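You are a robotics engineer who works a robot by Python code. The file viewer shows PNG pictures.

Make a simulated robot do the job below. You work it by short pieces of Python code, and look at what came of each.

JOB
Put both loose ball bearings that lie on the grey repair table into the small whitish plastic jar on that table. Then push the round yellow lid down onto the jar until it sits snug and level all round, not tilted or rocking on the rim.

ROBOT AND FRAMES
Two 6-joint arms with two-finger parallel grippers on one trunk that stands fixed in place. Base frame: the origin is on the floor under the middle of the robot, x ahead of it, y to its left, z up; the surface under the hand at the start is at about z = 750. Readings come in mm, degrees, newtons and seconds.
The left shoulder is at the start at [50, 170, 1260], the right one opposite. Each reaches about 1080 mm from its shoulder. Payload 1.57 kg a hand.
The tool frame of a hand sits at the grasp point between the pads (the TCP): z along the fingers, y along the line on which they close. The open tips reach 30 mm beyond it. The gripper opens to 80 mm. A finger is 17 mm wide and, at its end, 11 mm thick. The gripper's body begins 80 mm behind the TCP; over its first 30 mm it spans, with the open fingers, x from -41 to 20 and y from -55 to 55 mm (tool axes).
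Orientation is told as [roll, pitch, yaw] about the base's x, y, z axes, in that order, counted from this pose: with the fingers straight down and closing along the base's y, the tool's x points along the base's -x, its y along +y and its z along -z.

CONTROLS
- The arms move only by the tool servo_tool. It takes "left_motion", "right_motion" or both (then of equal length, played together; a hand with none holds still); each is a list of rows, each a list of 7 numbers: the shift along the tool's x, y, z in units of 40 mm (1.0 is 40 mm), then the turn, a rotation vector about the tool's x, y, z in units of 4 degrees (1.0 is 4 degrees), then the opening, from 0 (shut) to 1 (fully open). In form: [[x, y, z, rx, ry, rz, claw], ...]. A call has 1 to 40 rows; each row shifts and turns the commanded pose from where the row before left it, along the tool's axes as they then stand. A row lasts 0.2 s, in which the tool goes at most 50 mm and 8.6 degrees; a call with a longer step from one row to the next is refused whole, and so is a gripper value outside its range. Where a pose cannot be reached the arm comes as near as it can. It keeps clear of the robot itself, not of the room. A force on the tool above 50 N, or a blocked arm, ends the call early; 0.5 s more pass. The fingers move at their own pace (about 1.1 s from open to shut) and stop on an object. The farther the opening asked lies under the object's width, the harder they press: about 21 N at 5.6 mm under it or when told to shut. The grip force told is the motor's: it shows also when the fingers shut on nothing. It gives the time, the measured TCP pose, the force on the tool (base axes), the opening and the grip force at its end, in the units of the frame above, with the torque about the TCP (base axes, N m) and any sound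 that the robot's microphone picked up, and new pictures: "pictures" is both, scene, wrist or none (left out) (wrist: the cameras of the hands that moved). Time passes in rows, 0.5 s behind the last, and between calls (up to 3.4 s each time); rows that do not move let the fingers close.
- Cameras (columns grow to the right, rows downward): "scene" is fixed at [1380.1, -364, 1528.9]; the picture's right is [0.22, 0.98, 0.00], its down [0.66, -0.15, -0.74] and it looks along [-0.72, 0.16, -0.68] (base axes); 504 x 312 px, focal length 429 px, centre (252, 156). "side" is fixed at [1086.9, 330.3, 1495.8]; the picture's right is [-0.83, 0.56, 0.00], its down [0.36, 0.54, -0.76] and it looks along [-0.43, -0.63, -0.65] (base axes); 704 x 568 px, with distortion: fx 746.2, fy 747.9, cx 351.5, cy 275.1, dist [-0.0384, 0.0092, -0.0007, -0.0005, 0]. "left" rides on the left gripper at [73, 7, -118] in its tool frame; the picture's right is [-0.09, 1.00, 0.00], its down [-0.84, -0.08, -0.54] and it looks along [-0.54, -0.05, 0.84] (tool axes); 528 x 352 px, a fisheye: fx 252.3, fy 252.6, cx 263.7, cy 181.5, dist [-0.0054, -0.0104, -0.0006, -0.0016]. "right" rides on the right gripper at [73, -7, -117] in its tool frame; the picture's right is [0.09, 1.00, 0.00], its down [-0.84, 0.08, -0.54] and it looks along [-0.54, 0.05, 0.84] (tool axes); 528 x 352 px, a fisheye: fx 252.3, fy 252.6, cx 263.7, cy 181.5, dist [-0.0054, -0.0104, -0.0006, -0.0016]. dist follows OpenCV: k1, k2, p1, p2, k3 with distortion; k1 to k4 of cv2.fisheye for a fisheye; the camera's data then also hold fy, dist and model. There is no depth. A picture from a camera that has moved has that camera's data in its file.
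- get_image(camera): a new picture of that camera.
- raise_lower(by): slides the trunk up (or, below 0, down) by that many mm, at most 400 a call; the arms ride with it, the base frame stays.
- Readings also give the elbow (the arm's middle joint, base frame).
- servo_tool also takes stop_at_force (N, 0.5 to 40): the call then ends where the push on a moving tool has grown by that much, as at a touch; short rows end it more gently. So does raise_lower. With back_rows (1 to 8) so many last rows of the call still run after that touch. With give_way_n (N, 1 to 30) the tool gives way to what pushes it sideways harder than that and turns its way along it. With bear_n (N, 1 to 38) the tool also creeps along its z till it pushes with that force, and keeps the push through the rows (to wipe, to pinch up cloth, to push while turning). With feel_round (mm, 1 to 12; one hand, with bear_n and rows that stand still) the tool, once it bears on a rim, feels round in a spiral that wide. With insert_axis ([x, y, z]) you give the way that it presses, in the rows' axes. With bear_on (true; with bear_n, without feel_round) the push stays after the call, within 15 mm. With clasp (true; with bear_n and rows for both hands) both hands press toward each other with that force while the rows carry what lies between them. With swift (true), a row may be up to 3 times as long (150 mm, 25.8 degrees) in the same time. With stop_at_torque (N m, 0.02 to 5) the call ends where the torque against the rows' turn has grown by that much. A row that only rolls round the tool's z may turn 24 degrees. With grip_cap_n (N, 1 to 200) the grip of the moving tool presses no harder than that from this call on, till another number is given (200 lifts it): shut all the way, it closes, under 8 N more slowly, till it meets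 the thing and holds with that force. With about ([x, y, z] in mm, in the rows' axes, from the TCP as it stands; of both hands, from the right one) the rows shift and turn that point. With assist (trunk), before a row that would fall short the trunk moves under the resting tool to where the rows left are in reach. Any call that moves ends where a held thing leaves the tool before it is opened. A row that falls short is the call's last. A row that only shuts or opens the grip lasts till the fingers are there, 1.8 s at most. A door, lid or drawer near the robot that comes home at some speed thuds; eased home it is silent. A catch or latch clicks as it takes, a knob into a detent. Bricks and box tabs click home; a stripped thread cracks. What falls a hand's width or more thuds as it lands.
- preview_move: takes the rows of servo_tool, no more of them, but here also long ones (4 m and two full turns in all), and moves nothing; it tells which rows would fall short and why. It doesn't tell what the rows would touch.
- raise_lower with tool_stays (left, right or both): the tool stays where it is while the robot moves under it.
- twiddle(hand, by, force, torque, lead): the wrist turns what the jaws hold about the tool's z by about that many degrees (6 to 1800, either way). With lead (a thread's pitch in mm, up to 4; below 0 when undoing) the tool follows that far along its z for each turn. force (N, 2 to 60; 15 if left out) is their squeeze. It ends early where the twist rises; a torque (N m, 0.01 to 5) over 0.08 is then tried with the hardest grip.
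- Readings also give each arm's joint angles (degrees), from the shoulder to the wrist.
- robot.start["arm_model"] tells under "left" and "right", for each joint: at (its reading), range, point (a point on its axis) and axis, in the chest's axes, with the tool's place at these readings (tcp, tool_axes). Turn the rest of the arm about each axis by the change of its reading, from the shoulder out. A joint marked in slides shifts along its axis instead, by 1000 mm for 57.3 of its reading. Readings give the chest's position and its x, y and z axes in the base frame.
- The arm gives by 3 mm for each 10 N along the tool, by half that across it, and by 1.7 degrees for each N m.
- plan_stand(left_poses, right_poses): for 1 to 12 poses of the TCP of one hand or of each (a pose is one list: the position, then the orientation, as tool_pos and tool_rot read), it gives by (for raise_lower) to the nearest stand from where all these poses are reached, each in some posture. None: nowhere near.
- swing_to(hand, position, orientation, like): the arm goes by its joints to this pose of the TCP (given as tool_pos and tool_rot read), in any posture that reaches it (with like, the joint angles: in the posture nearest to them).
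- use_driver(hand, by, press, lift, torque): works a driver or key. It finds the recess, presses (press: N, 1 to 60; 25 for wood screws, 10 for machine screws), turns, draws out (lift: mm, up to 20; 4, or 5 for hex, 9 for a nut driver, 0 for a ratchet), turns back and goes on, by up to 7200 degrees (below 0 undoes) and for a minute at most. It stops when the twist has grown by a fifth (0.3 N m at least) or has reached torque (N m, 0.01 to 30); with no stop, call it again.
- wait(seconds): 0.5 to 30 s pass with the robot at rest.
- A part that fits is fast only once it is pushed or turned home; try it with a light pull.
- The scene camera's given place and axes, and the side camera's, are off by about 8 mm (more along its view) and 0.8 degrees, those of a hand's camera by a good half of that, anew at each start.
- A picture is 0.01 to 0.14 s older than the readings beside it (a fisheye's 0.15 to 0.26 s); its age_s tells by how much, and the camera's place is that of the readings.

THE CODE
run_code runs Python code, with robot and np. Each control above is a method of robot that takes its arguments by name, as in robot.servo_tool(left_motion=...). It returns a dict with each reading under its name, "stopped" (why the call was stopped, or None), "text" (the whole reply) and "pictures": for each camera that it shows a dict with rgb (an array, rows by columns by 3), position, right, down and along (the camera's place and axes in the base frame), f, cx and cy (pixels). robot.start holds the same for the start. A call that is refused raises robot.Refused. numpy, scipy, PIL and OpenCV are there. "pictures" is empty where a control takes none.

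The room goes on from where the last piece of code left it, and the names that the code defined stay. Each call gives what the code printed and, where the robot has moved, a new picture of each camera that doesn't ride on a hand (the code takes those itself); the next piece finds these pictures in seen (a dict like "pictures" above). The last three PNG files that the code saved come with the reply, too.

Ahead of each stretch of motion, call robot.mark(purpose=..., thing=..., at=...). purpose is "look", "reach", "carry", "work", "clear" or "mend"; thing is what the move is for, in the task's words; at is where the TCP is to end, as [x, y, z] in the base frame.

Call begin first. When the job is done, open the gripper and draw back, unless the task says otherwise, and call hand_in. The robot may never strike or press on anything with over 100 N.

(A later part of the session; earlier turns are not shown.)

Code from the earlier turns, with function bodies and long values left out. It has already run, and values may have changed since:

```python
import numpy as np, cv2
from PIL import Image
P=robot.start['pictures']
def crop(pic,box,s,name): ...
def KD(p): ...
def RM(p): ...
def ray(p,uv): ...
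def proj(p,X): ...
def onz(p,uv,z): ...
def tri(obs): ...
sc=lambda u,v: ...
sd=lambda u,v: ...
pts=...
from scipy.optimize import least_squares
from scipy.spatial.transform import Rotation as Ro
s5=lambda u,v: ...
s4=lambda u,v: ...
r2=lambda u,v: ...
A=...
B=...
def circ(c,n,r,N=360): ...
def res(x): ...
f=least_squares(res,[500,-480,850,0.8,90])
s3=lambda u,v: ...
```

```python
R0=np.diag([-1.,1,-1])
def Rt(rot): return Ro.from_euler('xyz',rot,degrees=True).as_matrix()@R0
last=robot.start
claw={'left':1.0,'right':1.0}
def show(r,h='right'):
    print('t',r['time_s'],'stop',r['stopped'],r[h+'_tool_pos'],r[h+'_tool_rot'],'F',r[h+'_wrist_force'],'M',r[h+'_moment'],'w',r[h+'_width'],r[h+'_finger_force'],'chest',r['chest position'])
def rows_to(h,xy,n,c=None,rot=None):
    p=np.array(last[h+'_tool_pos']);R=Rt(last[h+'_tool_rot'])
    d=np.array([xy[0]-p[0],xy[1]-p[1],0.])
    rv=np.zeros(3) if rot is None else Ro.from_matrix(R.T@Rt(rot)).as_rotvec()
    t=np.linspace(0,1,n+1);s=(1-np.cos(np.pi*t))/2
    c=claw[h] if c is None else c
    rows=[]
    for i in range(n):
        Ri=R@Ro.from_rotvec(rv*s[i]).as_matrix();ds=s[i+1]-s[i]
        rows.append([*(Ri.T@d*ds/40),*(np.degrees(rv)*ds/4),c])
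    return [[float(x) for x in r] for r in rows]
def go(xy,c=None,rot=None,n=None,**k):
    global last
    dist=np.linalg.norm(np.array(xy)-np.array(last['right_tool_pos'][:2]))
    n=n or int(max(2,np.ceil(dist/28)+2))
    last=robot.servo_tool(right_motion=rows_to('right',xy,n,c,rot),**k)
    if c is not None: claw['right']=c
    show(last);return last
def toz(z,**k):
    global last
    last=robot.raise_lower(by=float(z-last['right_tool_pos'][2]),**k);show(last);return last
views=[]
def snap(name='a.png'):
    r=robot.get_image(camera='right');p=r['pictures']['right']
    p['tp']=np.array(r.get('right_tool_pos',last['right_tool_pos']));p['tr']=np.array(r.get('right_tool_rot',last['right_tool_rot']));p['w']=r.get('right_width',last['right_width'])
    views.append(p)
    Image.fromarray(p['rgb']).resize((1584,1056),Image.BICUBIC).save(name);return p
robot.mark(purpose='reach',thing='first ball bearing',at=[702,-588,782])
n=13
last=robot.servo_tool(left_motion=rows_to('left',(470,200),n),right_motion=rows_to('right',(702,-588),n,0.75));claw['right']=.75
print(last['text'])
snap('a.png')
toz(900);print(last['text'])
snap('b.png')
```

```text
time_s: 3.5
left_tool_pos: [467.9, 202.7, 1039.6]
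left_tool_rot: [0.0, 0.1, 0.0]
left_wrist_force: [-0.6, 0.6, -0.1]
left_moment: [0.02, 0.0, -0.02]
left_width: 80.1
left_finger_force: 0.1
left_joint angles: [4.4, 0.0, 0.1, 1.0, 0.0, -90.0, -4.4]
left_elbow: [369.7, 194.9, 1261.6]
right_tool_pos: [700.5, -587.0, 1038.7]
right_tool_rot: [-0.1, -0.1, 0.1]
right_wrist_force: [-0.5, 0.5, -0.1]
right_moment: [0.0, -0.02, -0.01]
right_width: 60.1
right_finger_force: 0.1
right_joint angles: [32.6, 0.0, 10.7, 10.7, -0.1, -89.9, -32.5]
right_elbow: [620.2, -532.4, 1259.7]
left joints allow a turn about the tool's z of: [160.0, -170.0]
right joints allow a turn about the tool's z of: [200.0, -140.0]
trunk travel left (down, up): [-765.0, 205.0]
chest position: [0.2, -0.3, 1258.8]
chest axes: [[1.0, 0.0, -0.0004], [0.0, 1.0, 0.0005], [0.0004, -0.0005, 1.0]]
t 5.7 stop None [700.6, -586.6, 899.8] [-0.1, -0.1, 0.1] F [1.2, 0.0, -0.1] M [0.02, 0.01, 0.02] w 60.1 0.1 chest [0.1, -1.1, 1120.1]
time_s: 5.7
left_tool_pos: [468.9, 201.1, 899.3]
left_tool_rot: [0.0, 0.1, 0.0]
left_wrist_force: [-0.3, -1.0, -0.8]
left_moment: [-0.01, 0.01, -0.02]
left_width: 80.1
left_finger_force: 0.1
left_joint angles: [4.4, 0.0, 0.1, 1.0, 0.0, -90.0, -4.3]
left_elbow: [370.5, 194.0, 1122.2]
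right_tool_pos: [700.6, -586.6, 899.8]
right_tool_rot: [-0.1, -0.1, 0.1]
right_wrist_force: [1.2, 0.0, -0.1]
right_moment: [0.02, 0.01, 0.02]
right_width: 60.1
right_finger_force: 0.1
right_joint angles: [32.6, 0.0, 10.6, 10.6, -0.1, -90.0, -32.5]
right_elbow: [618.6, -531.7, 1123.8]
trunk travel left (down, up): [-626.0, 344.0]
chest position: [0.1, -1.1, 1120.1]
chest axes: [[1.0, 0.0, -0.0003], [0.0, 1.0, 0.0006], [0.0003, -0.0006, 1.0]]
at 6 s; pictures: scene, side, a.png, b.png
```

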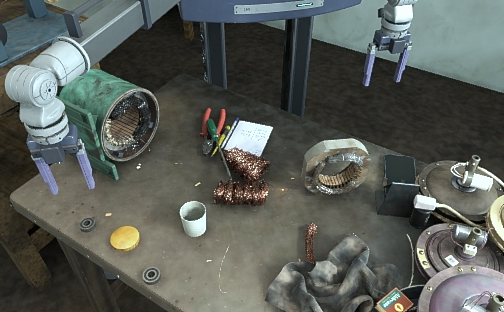

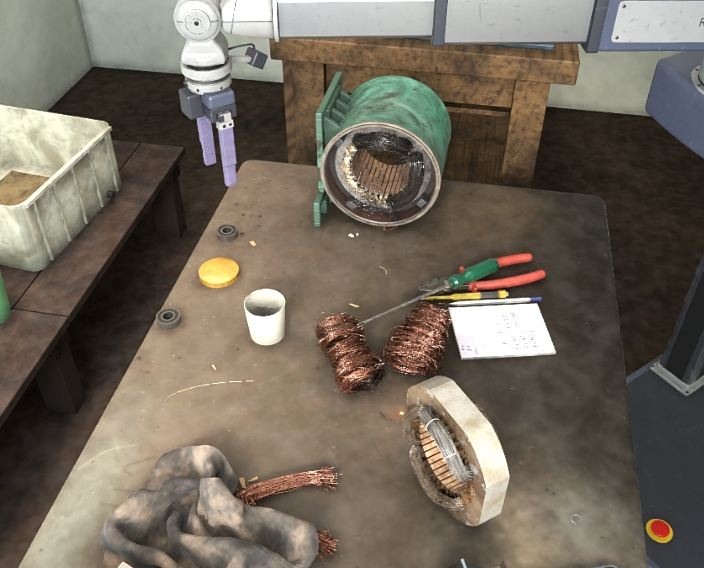

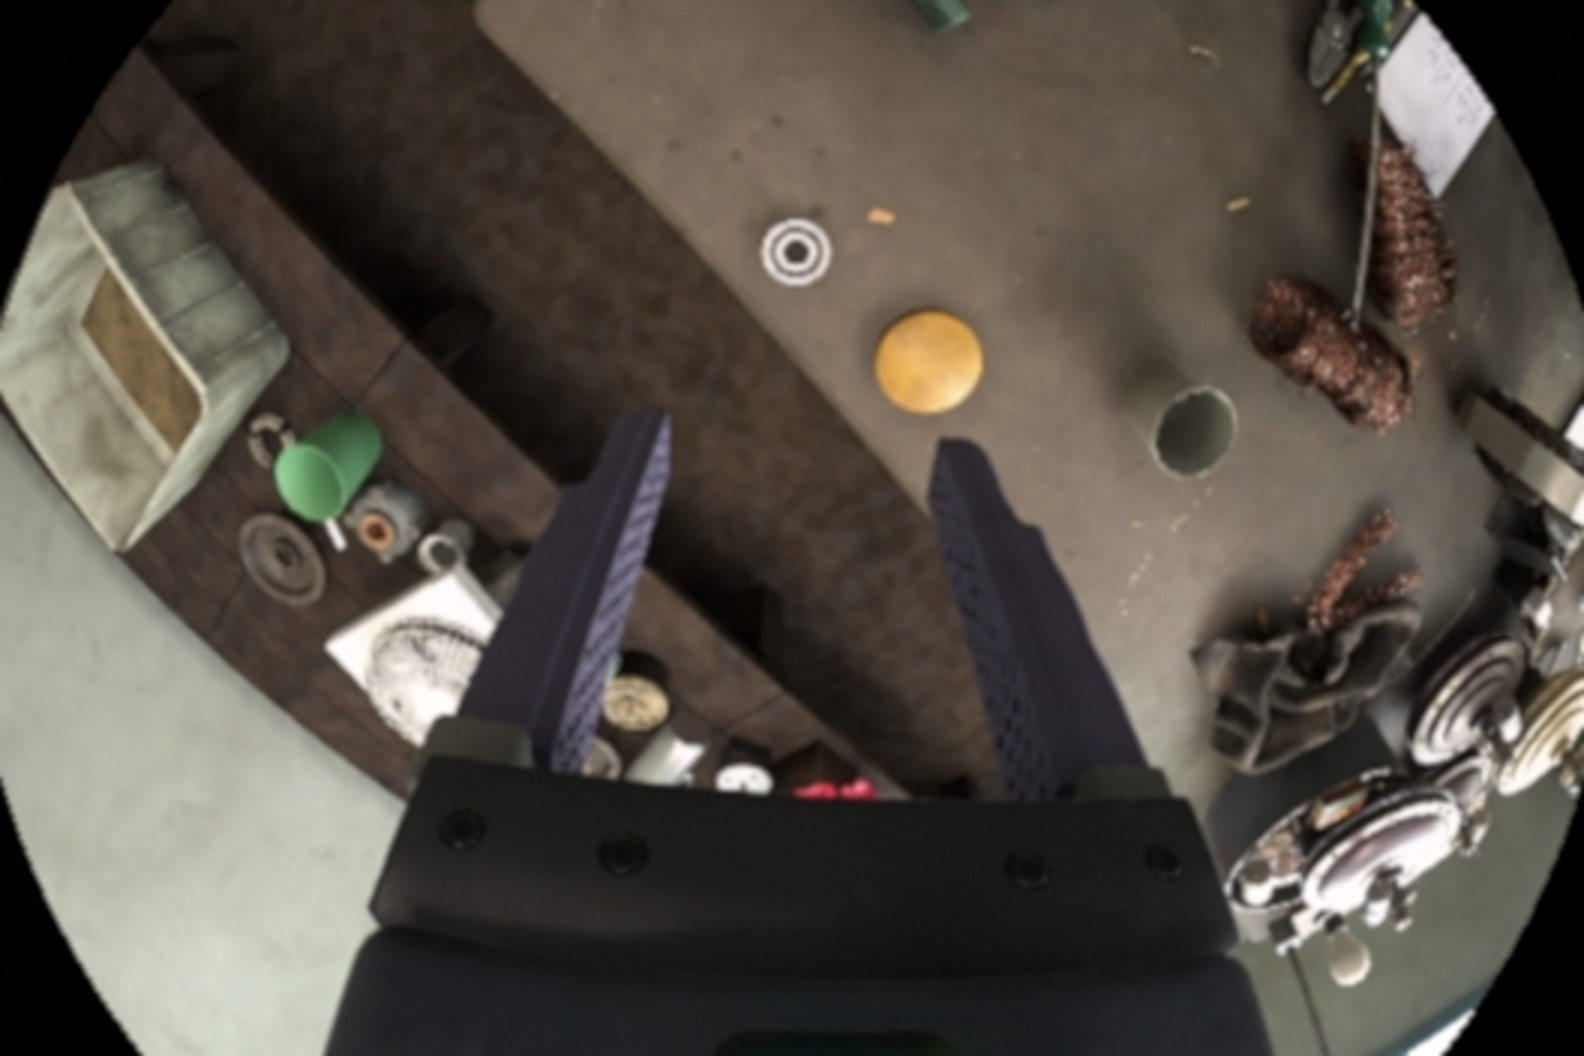

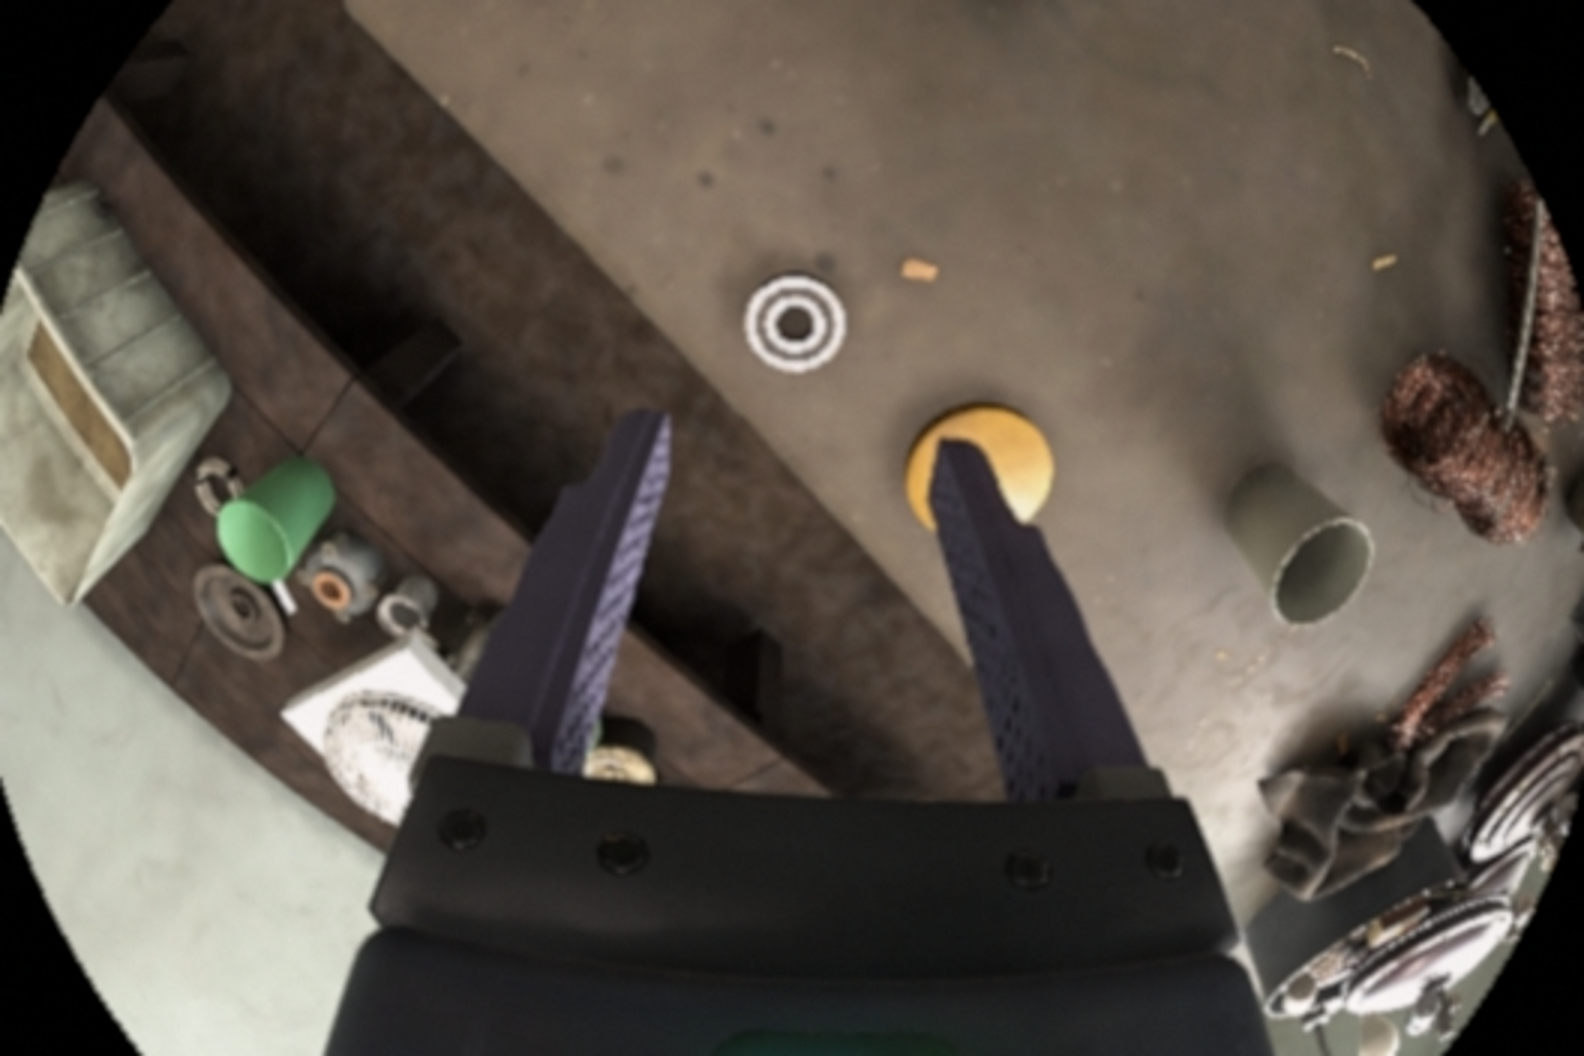

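```python
S1={k:seen[k] for k in seen}
sh=np.array([49.5,-170.6]);tp=np.array(last['right_tool_pos']);u=(tp[:2]-sh);L=np.linalg.norm(u);u/=L;nn=np.array([-u[1],u[0]])
zc=tp[2]+220
def draw(pic,box,s,polys,name):
    im=np.array(Image.fromarray(pic['rgb']).crop(box).resize(((box[2]-box[0])*s,(box[3]-box[1])*s),Image.BICUBIC)).copy()
    for X,col in polys:
        uv=(proj(pic,X)-box[:2]+.5)*s-.5
        for q in uv: cv2.circle(im,(int(round(q[0])),int(round(q[1]))),1,col,-1)
    Image.fromarray(im).save(name)
rr=np.linspace(200,L,60)
def line(off,dz): return np.c_[sh+np.outer(rr,u)+off*nn,np.full(len(rr),zc+dz)]
tips=np.array([tp+[dx,dy,-30] for dx in(-8.5,8.5) for dy in (-41,-30,30,41)])
draw(seen['side'],(160,0,704,200),3,[(line(0,0),(255,0,0)),(line(30,-30),(0,255,0)),(line(30,-40),(0,0,255)),(line(30,-50),(255,255,0)),(tips,(255,0,0))],'a.png')
draw(seen['scene'],(0,0,260,210),5,[(line(0,0),(255,0,0)),(line(30,-30),(0,255,0)),(line(30,-40),(0,0,255)),(line(30,-50),(255,255,0)),(line(30,40),(0,0,255)),(line(-30,40),(0,0,255)),(tips,(255,0,0))],'b.png')
```

```text
at 6 s; pictures: a.png, b.png
```

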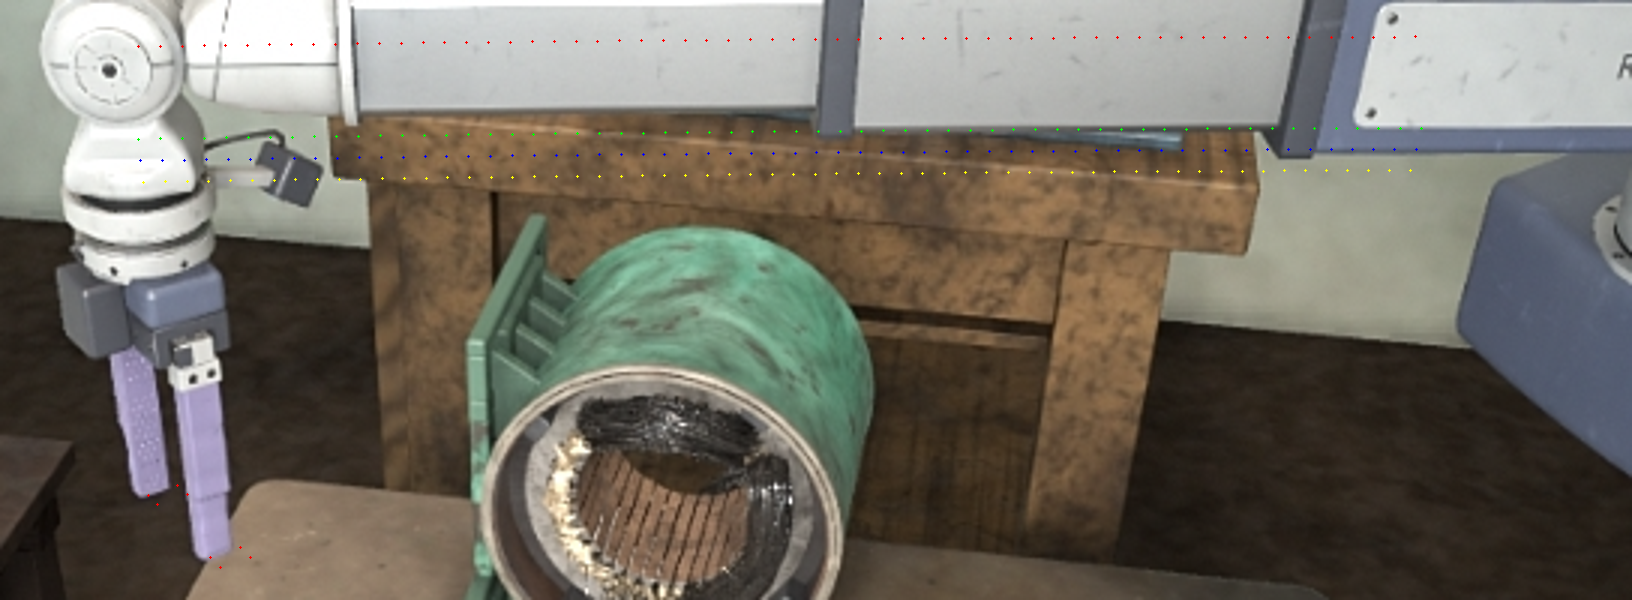

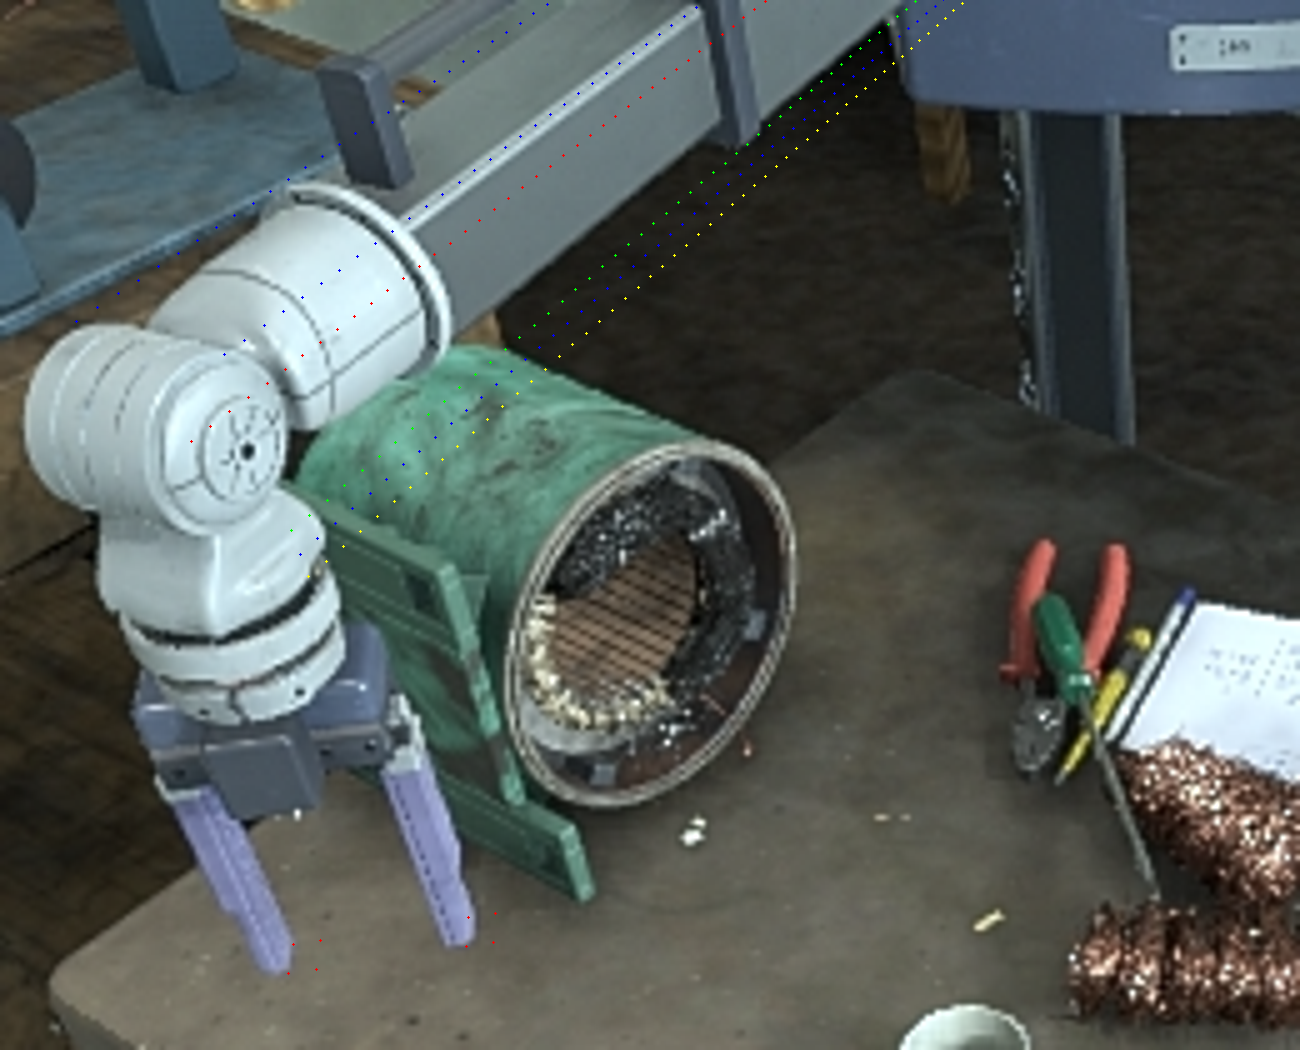

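```python
v0=dict(P['right']);v0['tp']=np.array(robot.start['right_tool_pos']);v0['tr']=np.array(robot.start['right_tool_rot']);v0['w']=80.
for v in [v0]+views:
    R=Rt(v['tr']);print(v['tp'],v['tr'],v['w'],(R.T@(v['position']-v['tp'])).round(1),(R.T@RM(v)).round(4).T.tolist())
v=views[1]
def T2B(v,X): return np.array(X,float)@Rt(v['tr']).T+v['tp']
fe=[T2B(v,[[x,y,z] for z in np.linspace(-70,30,21)]) for x in(-8.5,8.5) for y in(-41,-30,30,41)]
draw(v,(170,80,370,200),7,[(f,(255,0,0)) for f in fe],'a.png')
print(onz(views[0],s3(796.5,252),761),onz(views[1],s3(795.5,324),761),tri([(views[0],s3(796.5,252)),(views[1],s3(795.5,324))]))
crop(seen['side'],(180,130,260,250),10,'b.png')
crop(seen['scene'],(35,160,115,240),12,'c.png')
```

```text
[ 455.8 -487.7 1038.8] [-0.1 -0.1  0.1] 80.0 [  74.    -5.3 -118.1] [[0.0909, 0.9959, 0.0002], [-0.8384, 0.0766, -0.5397], [-0.5375, 0.0489, 0.8419]]
[ 700.5 -587.  1038.7] [-0.1 -0.1  0.1] 60.1 [  72.3   -6.1 -118.5] [[0.0909, 0.9959, -0.0018], [-0.8373, 0.0754, -0.5415], [-0.5392, 0.0507, 0.8408]]
[ 700.6 -586.6  899.8] [-0.1 -0.1  0.1] 60.1 [  73.7   -6.2 -118.1] [[0.09, 0.996, -0.0003], [-0.838, 0.0756, -0.5406], [-0.5383, 0.0488, 0.8414]]
[ 702.07959477 -583.84699041  761.        ] [ 700.20832497 -585.1717759   761.        ] (array([ 705.77868869, -583.99601809,  741.41544939]), [0.6, 0.6])
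at 6 s; pictures: a.png, b.png, c.png
```

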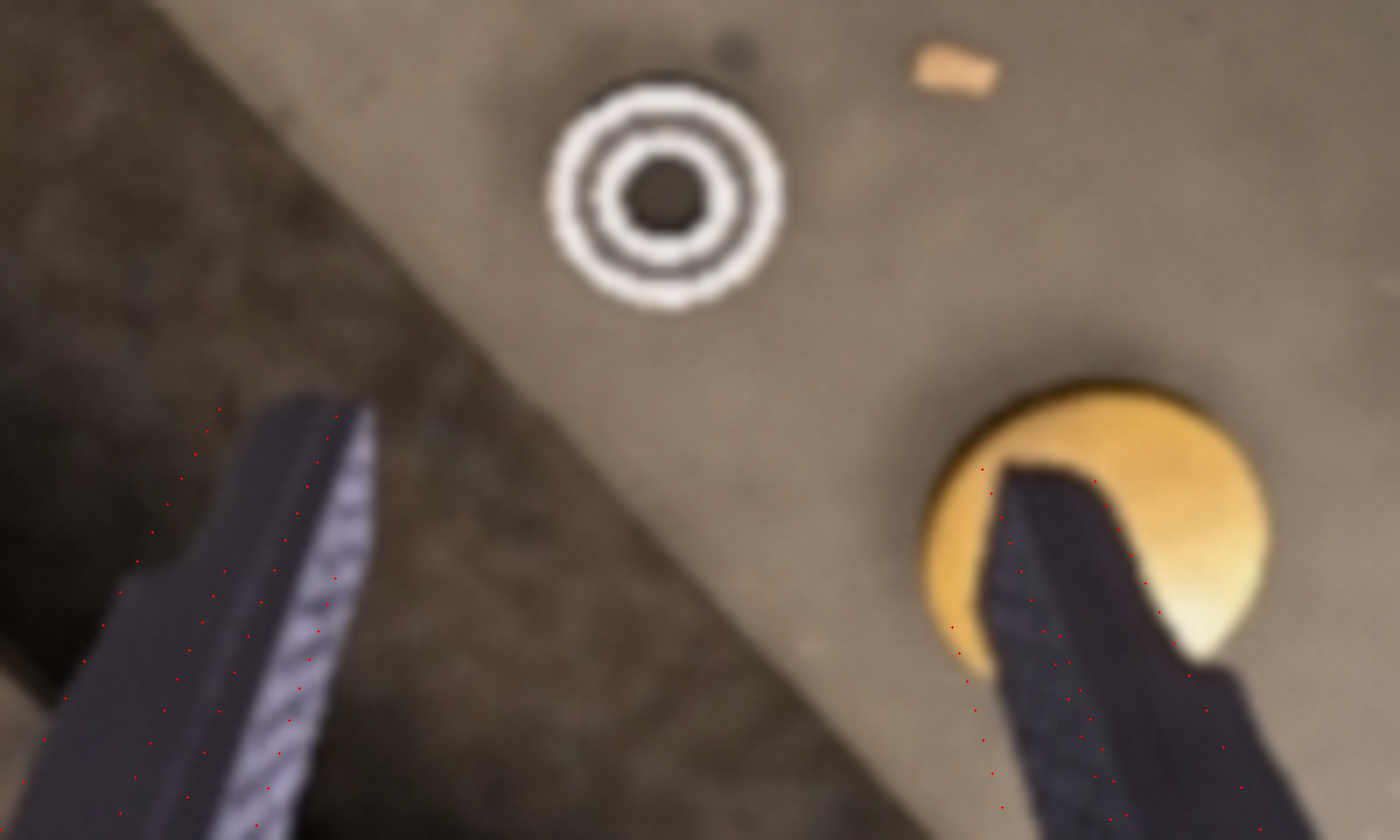

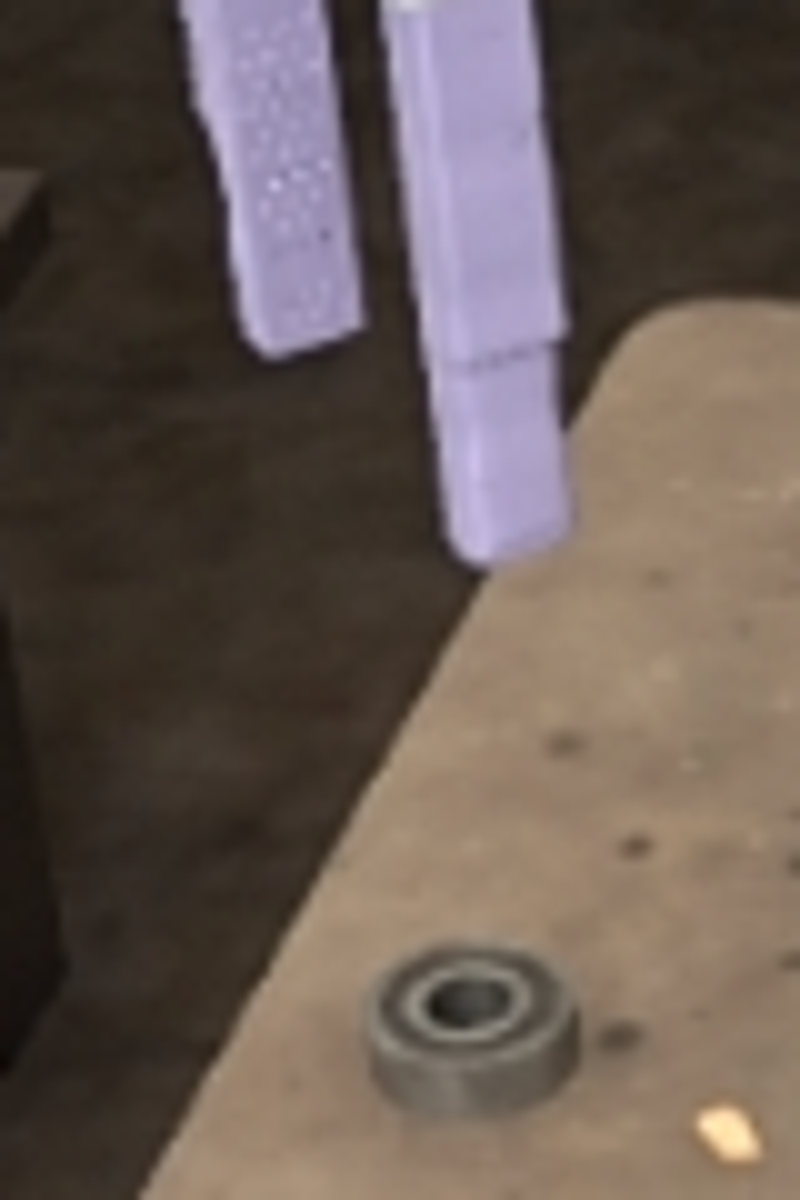

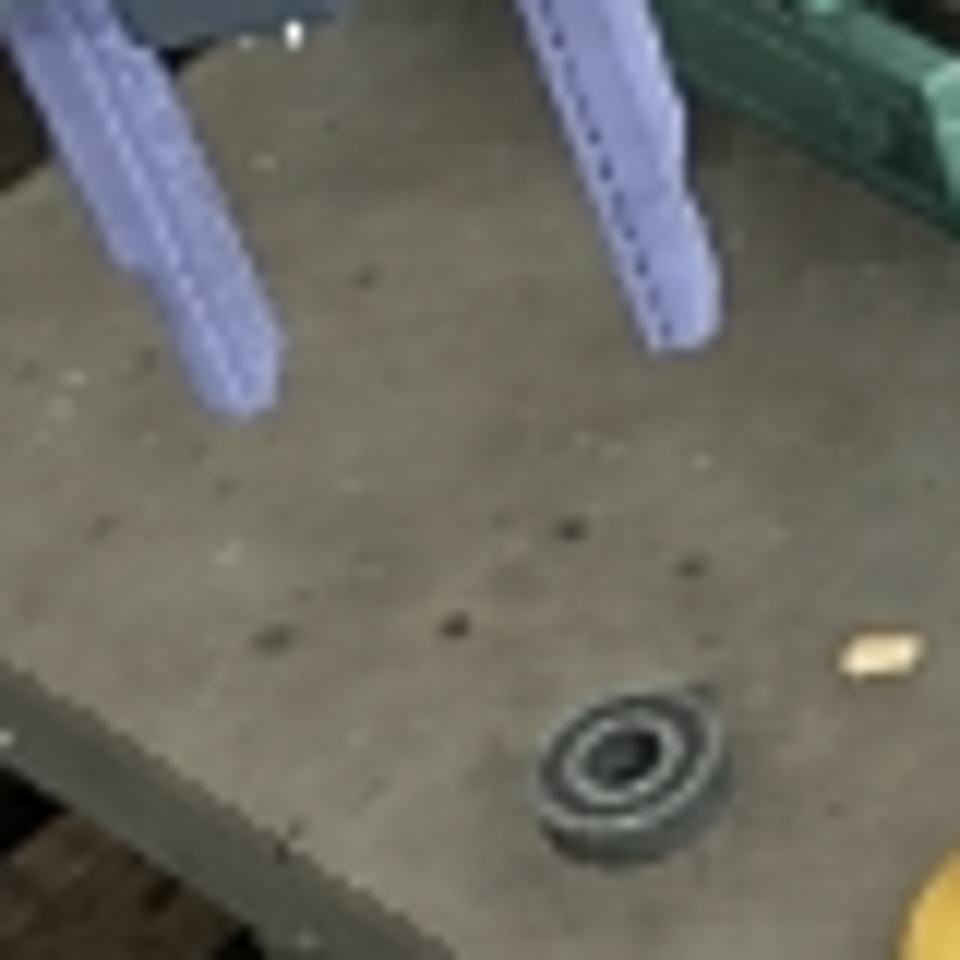

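```python
cr=lambda ox,oy,s:(lambda u,v:(ox+(u+.5)/s-.5,oy+(v+.5)/s-.5))
c7=cr(170,80,7);c10=cr(180,130,10);c12=cr(35,160,12)
V=[v0]+views
CT=np.array([73.2,-6.5,-117.5]);CR=np.mean([Rt(v['tr']).T@RM(v) for v in V],0);U_,_,W_=np.linalg.svd(CR);CR=U_@W_
def tcp_of(v):
    R2=RM(v)@CR.T;R=Ro.from_matrix([R2,Rt(v['tr'])]).mean().as_matrix()
    return (v['tp']+v['position']-R@CT)/2,R
def handcam(v,d,e=np.zeros(3)):
    t,R=tcp_of(v);q=dict(v);M=R@Ro.from_rotvec(np.radians(d[3:6])).as_matrix()@CR
    q['position']=t+e+R@(CT+d[:3]);q['right'],q['down'],q['along']=M.T;q['t']=t+e;q['R']=R;return q
def fixcam(p,d):
    q=dict(p);M=Ro.from_rotvec(np.radians(d[3:6])).as_matrix()@RM(p);q['position']=p['position']+d[:3];q['right'],q['down'],q['along']=M.T;return q
obs=[]
for k,(a,b) in pts.items(): obs+=[(k,'scene',a),(k,'side',b)]
obs+=[('chip','scene',sc(290,207)),('chip','side',sd(677,200)),('chip2','scene',sc(826,25)),('chip2','side',(354.3,305.3)),
 ('s1','scene',c12(455,627)),('s1','side',sd(622,28)),('s2','scene',c12(570,529)),('s2','side',sd(721,37))]
for k,uv in dict(b1=(412,402),lid=(487,448),b2=(525,514),jar=(628,487),chip=(454,383)).items(): obs.append((k,0,r2(*uv)))
for k,uv in dict(b1=(796.5,252),lid=(929,362),jar=(1194,431),chip=(881,215),chip2=(1238,205),s1=(736,155),s2=(777,120)).items(): obs.append((k,1,s3(*uv)))
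for k,uv in dict(b1=(795.5,324),jar=(1322,571),chip=(919,270),chip2=(1384,263),s1=(705,179),s2=(767,127)).items(): obs.append((k,2,s3(*uv)))
# known tool points: (view index for pose, camera, tool point, uv)
tobs=[(2,2,[8,-30,30],c7(371,404)),(2,2,[-8,-30,30],c7(375,545)),(2,2,[8,30,30],c7(1003,462)),(2,2,[-8,30,30],c7(977,600)),
 (2,'side',[-8,-30,30],c10(275,358)),(2,'side',[8,-30,30],c10(366,328)),(2,'side',[0,39.5,29.5],c10(528,555)),
 (2,'scene',[-8,-35,30],c12(241,416)),(2,'scene',[-8,35,30],c12(682,350)),
 (0,'side',[0,-40,30],s4(340,249)),(0,'side',[0,49.5,29.5],s4(490,340)),(0,'scene',[-8,-45,30],s5(301,335)),(0,'scene',[-8,45,30],s5(508,315))]
def BA():
    global dH,dS,dD,PT,EV
    names=sorted({o[0] for o in obs});nv=len(V)
    def cams(x):
        C={'scene':fixcam(P['scene'],x[6:12]),'side':fixcam(P['side'],x[12:18])}
        for i,v in enumerate(V): C[i]=handcam(v,x[:6],x[18+3*i:21+3*i])
        return C
    x0=np.zeros(18+3*nv);C=cams(x0)
    X0=[tri([(C[c],uv) for k,c,uv in obs if k==n])[0] for n in names]
    def f(x):
        C=cams(x);X=dict(zip(names,x[18+3*nv:].reshape(-1,3)));o=[]
        for k,c,uv in obs: o+=list((proj(C[c],X[k])[0]-uv)/.4)
        for i,c,tpt,uv in tobs: o+=list((proj(C[c],C[i]['t']+C[i]['R']@tpt)[0]-uv)/.6)
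        o+=list(x[:3]/3)+list(x[3:6]/.35)+list(x[6:9]/6)+list(x[9:12]/.6)+list(x[12:15]/6)+list(x[15:18]/.6)+list(x[18:18+3*nv]/.5)
        return np.array(o)
    s=least_squares(f,np.r_[x0,np.ravel(X0)],loss='soft_l1');x=s.x
    sig=np.sqrt(np.diag(np.linalg.inv(s.jac.T@s.jac)))
    dH,dS,dD=x[:6],x[6:12],x[12:18];EV=x[18:18+3*nv].reshape(-1,3);PT=dict(zip(names,x[18+3*nv:].reshape(-1,3)))
    print('rms',np.sqrt(np.mean(s.fun**2)).round(2),'max',np.abs(s.fun).max().round(1),'\nH',dH.round(2),sig[:6].round(2),'\nS',dS.round(2),'\nD',dD.round(2))
    for i,n in enumerate(names): print(n,PT[n].round(1),sig[18+3*nv+3*i:21+3*nv+3*i].round(1))
    return s
s=BA();print(EV.round(2));print([tcp_of(v)[0].round(1) for v in V])
```

```text
rms 0.65 max 2.4 
H [ 2.46 -2.51 -7.34  0.23 -0.33 -0.18] [0.65 0.71 0.94 0.21 0.19 0.14] 
S [-12.66  -0.68  -9.38   0.23  -0.17  -0.22] 
D [-2.4  -2.18 -3.18  0.2   0.11 -0.24]
b1 [ 702.1 -588.1  759.9] [0.8 0.9 1.2]
b2 [ 863.8 -455.6  758.7] [1.2 1.2 1.5]
chip [ 678.6 -545.   750.8] [0.8 0.9 1.1]
chip2 [ 627.1 -331.6  750.5] [1.2 1.2 1.3]
jar [ 757.6 -356.   805.9] [1.  1.1 1.2]
lid [ 758.  -507.2  757.2] [1.  1.  1.2]
s1 [ 652.9 -625.1  749.4] [0.9 0.9 1.3]
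s2 [ 632.2 -605.   749.9] [0.9 0.9 1.3]
[[ 0.14  0.01  0.21]
 [-0.28 -0.08 -0.06]
 [ 0.18  0.09 -0.08]]
[array([ 455.4, -487.1, 1039.1]), array([ 701. , -586.7, 1039.2]), array([ 700.3, -586.5,  900.1])]
at 6 s; pictures: none, as the robot has not moved
```

```python
toz(782.3)
v=snap('a.png')
sp=robot.get_image(camera='side')['pictures']['side'];crop(sp,(180,180,280,280),9,'b.png')
```

```text
t 7.6 stop None [700.5, -585.0, 783.2] [-0.1, -0.1, 0.1] F [-0.3, -0.6, 0.1] M [0.03, -0.02, -0.01] w 60.1 0.0 chest [0.6, -0.4, 1003.4]
at 8 s; pictures: scene, side, a.png, b.png
```

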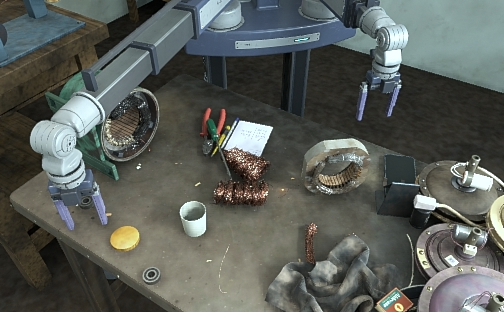

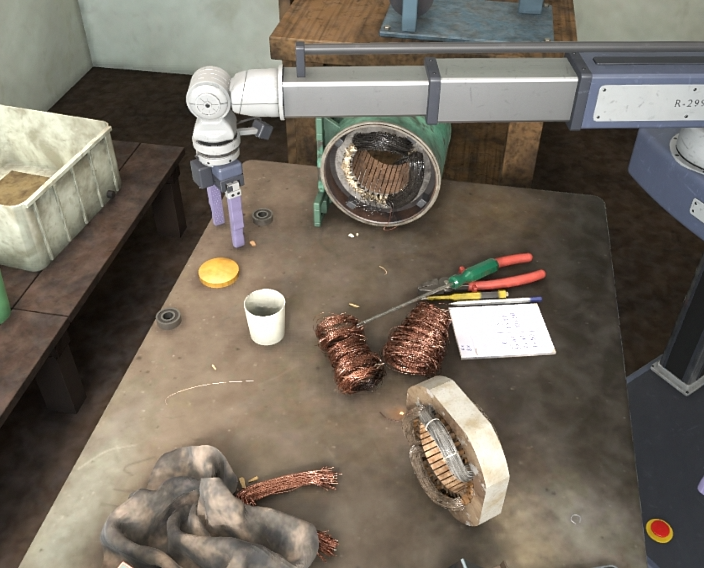

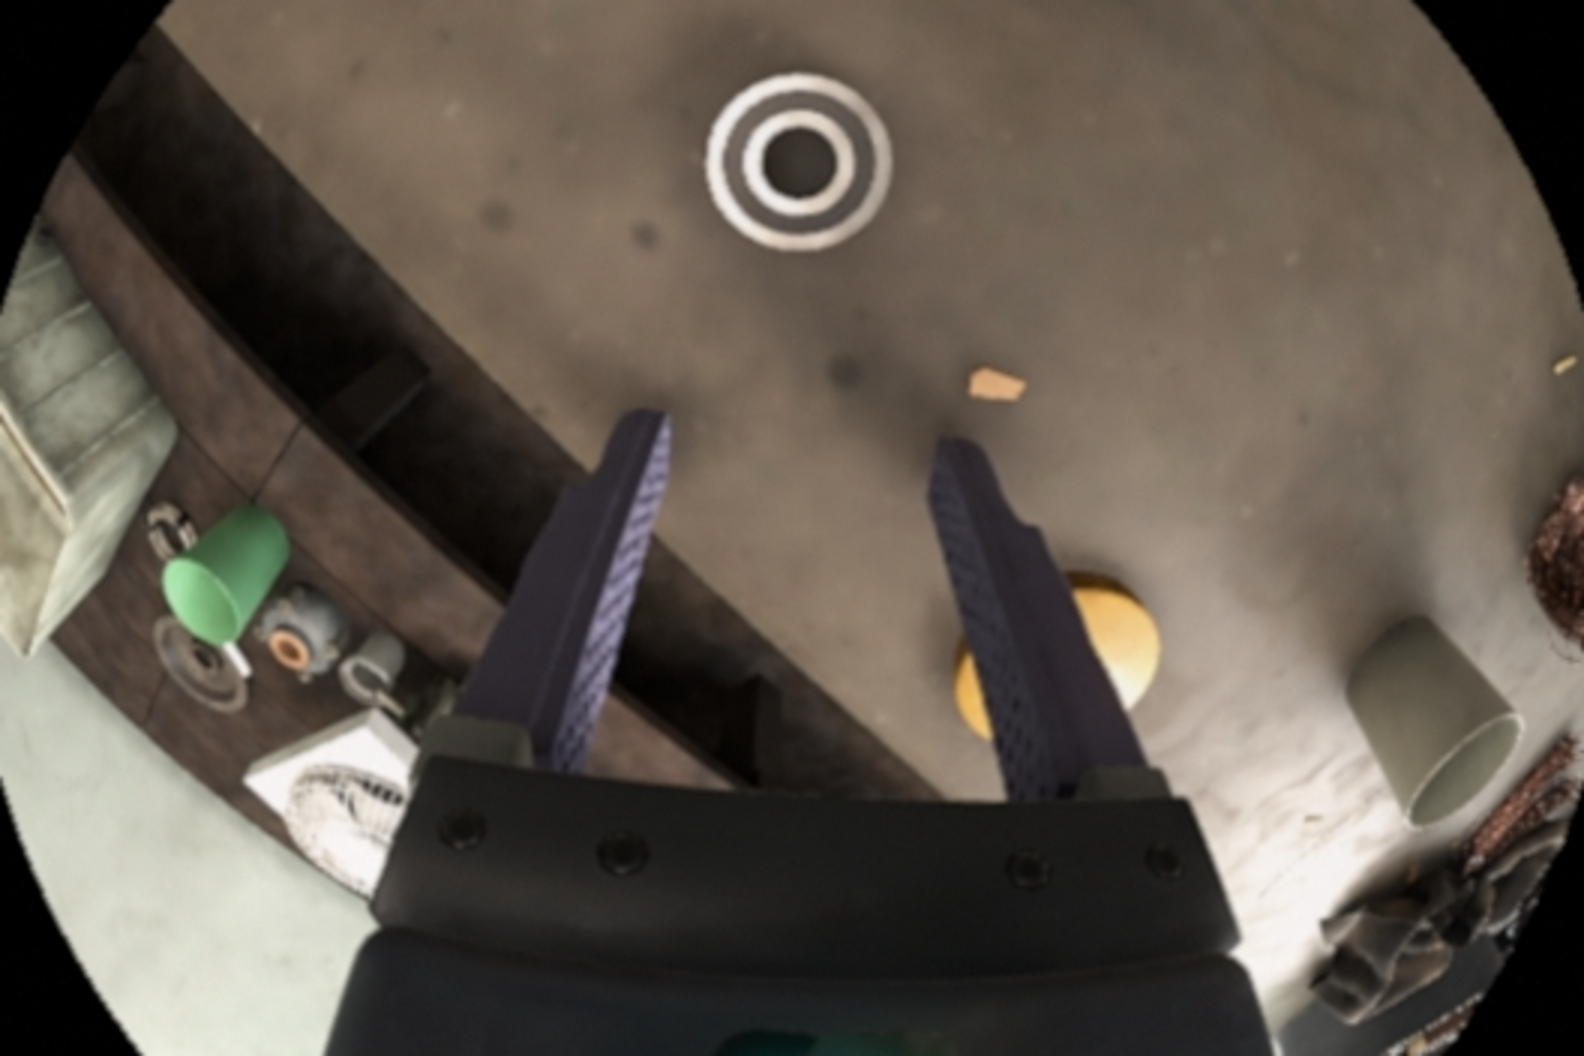

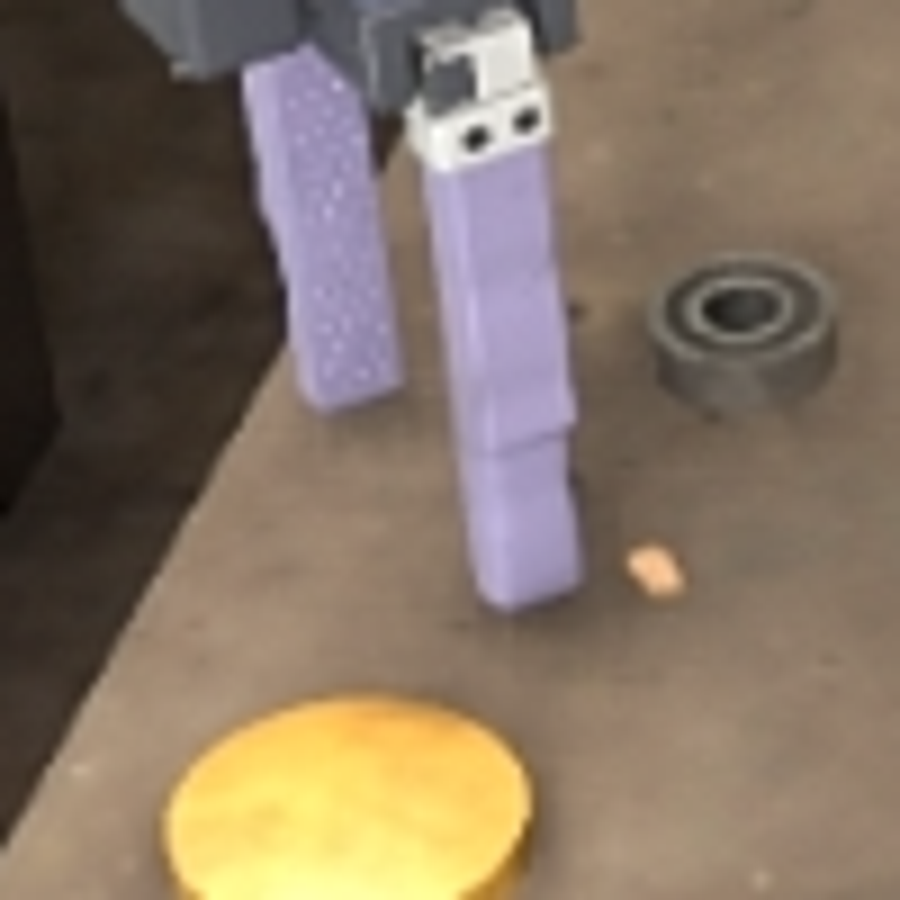

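```python
print(last['text'])
V.append(v)
c9=cr(180,180,9)
for k,uv in dict(b1n=(799,162),jar=(1467,768),chip=(995,384),chip2=(1565,365),s1=(645,235),s2=(760,150)).items():
    if k!='s2': obs.append((k,3,s3(*uv)))
obs.append(('b1n','side',c9(742,309)))
tobs+=[(3,'side',[-8,-30,30],c9(326,411)),(3,'side',[8,-30,30],c9(403,388)),(3,'side',[0,39.5,29.5],c9(543,600))]
s=BA()
SC,SD=fixcam(P['scene'],dS),fixcam(P['side'],dD)
print('foot front bottom',tri([(SC,s5(432,900)),(SD,s4(100,905))]))
print('foot top front',tri([(SC,s5(290,570)),(SD,s4(105,458))]))
print('foot top back',tri([(SC,s5(78,467)),(SD,s4(188,287))]))
sp=robot.get_image(camera='side')['pictures']['side']
d=np.abs(sp['rgb'].astype(int)-S1['side']['rgb']).sum(2).clip(0,255).astype(np.uint8)
Image.fromarray(d).resize((1408,1136)).save('a.png')
crop(sp,(170,50,470,290),4,'b.png')
v2=snap('c.png')
```

```text
time_s: 7.6
left_tool_pos: [468.8, 201.8, 784.3]
left_tool_rot: [0.0, 0.1, 0.0]
left_wrist_force: [0.1, 0.4, 0.0]
left_moment: [0.01, -0.01, 0.01]
left_width: 80.1
left_finger_force: 0.2
left_joint angles: [4.4, 0.0, 0.1, 1.0, 0.0, -90.0, -4.4]
left_elbow: [368.0, 191.8, 1007.7]
right_tool_pos: [700.5, -585.0, 783.2]
right_tool_rot: [-0.1, -0.1, 0.1]
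right_wrist_force: [-0.3, -0.6, 0.1]
right_moment: [0.03, -0.02, -0.01]
right_width: 60.1
right_finger_force: 0.0
right_joint angles: [32.6, 0.0, 10.6, 10.6, -0.1, -89.9, -32.6]
right_elbow: [617.2, -531.8, 1004.8]
trunk travel left (down, up): [-509.0, 461.0]
chest position: [0.6, -0.4, 1003.4]
chest axes: [[1.0, 0.0, -0.0004], [0.0, 1.0, 0.0005], [0.0004, -0.0005, 1.0]]
rms 0.67 max 2.5 
H [ 2.93 -3.11 -7.63  0.02 -0.41 -0.18] [0.53 0.6  0.82 0.15 0.13 0.14] 
S [-12.98  -0.95  -8.84   0.36  -0.18  -0.16] 
D [-3.42 -2.79 -1.67  0.29  0.08 -0.19]
b1 [ 702.4 -587.2  760. ] [0.6 0.7 1. ]
b1n [ 634.6 -593.3  761.1] [0.6 0.7 1.1]
b2 [ 864.1 -454.5  759.5] [1.  1.1 1.3]
chip [ 678.9 -544.3  750.9] [0.6 0.7 0.8]
chip2 [ 627.6 -330.7  751.5] [0.9 1.  1. ]
jar [ 757.6 -355.   806.8] [0.9 0.9 1. ]
lid [ 758.3 -506.3  757.7] [0.8 0.8 1. ]
s1 [ 653.3 -624.   749.5] [0.6 0.7 1. ]
s2 [ 632.4 -604.1  749.9] [0.7 0.8 1.1]
foot front bottom (array([ 571.5722499 , -526.23756462,  752.01646966]), [0.5, 0.5])
foot top front (array([ 548.73427351, -548.55896266,  941.97939296]), [1.4, 1.4])
foot top back (array([ 444.46637215, -649.95064703,  943.05159685]), [0.1, 0.1])
at 8 s; pictures: a.png, b.png, c.png
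```

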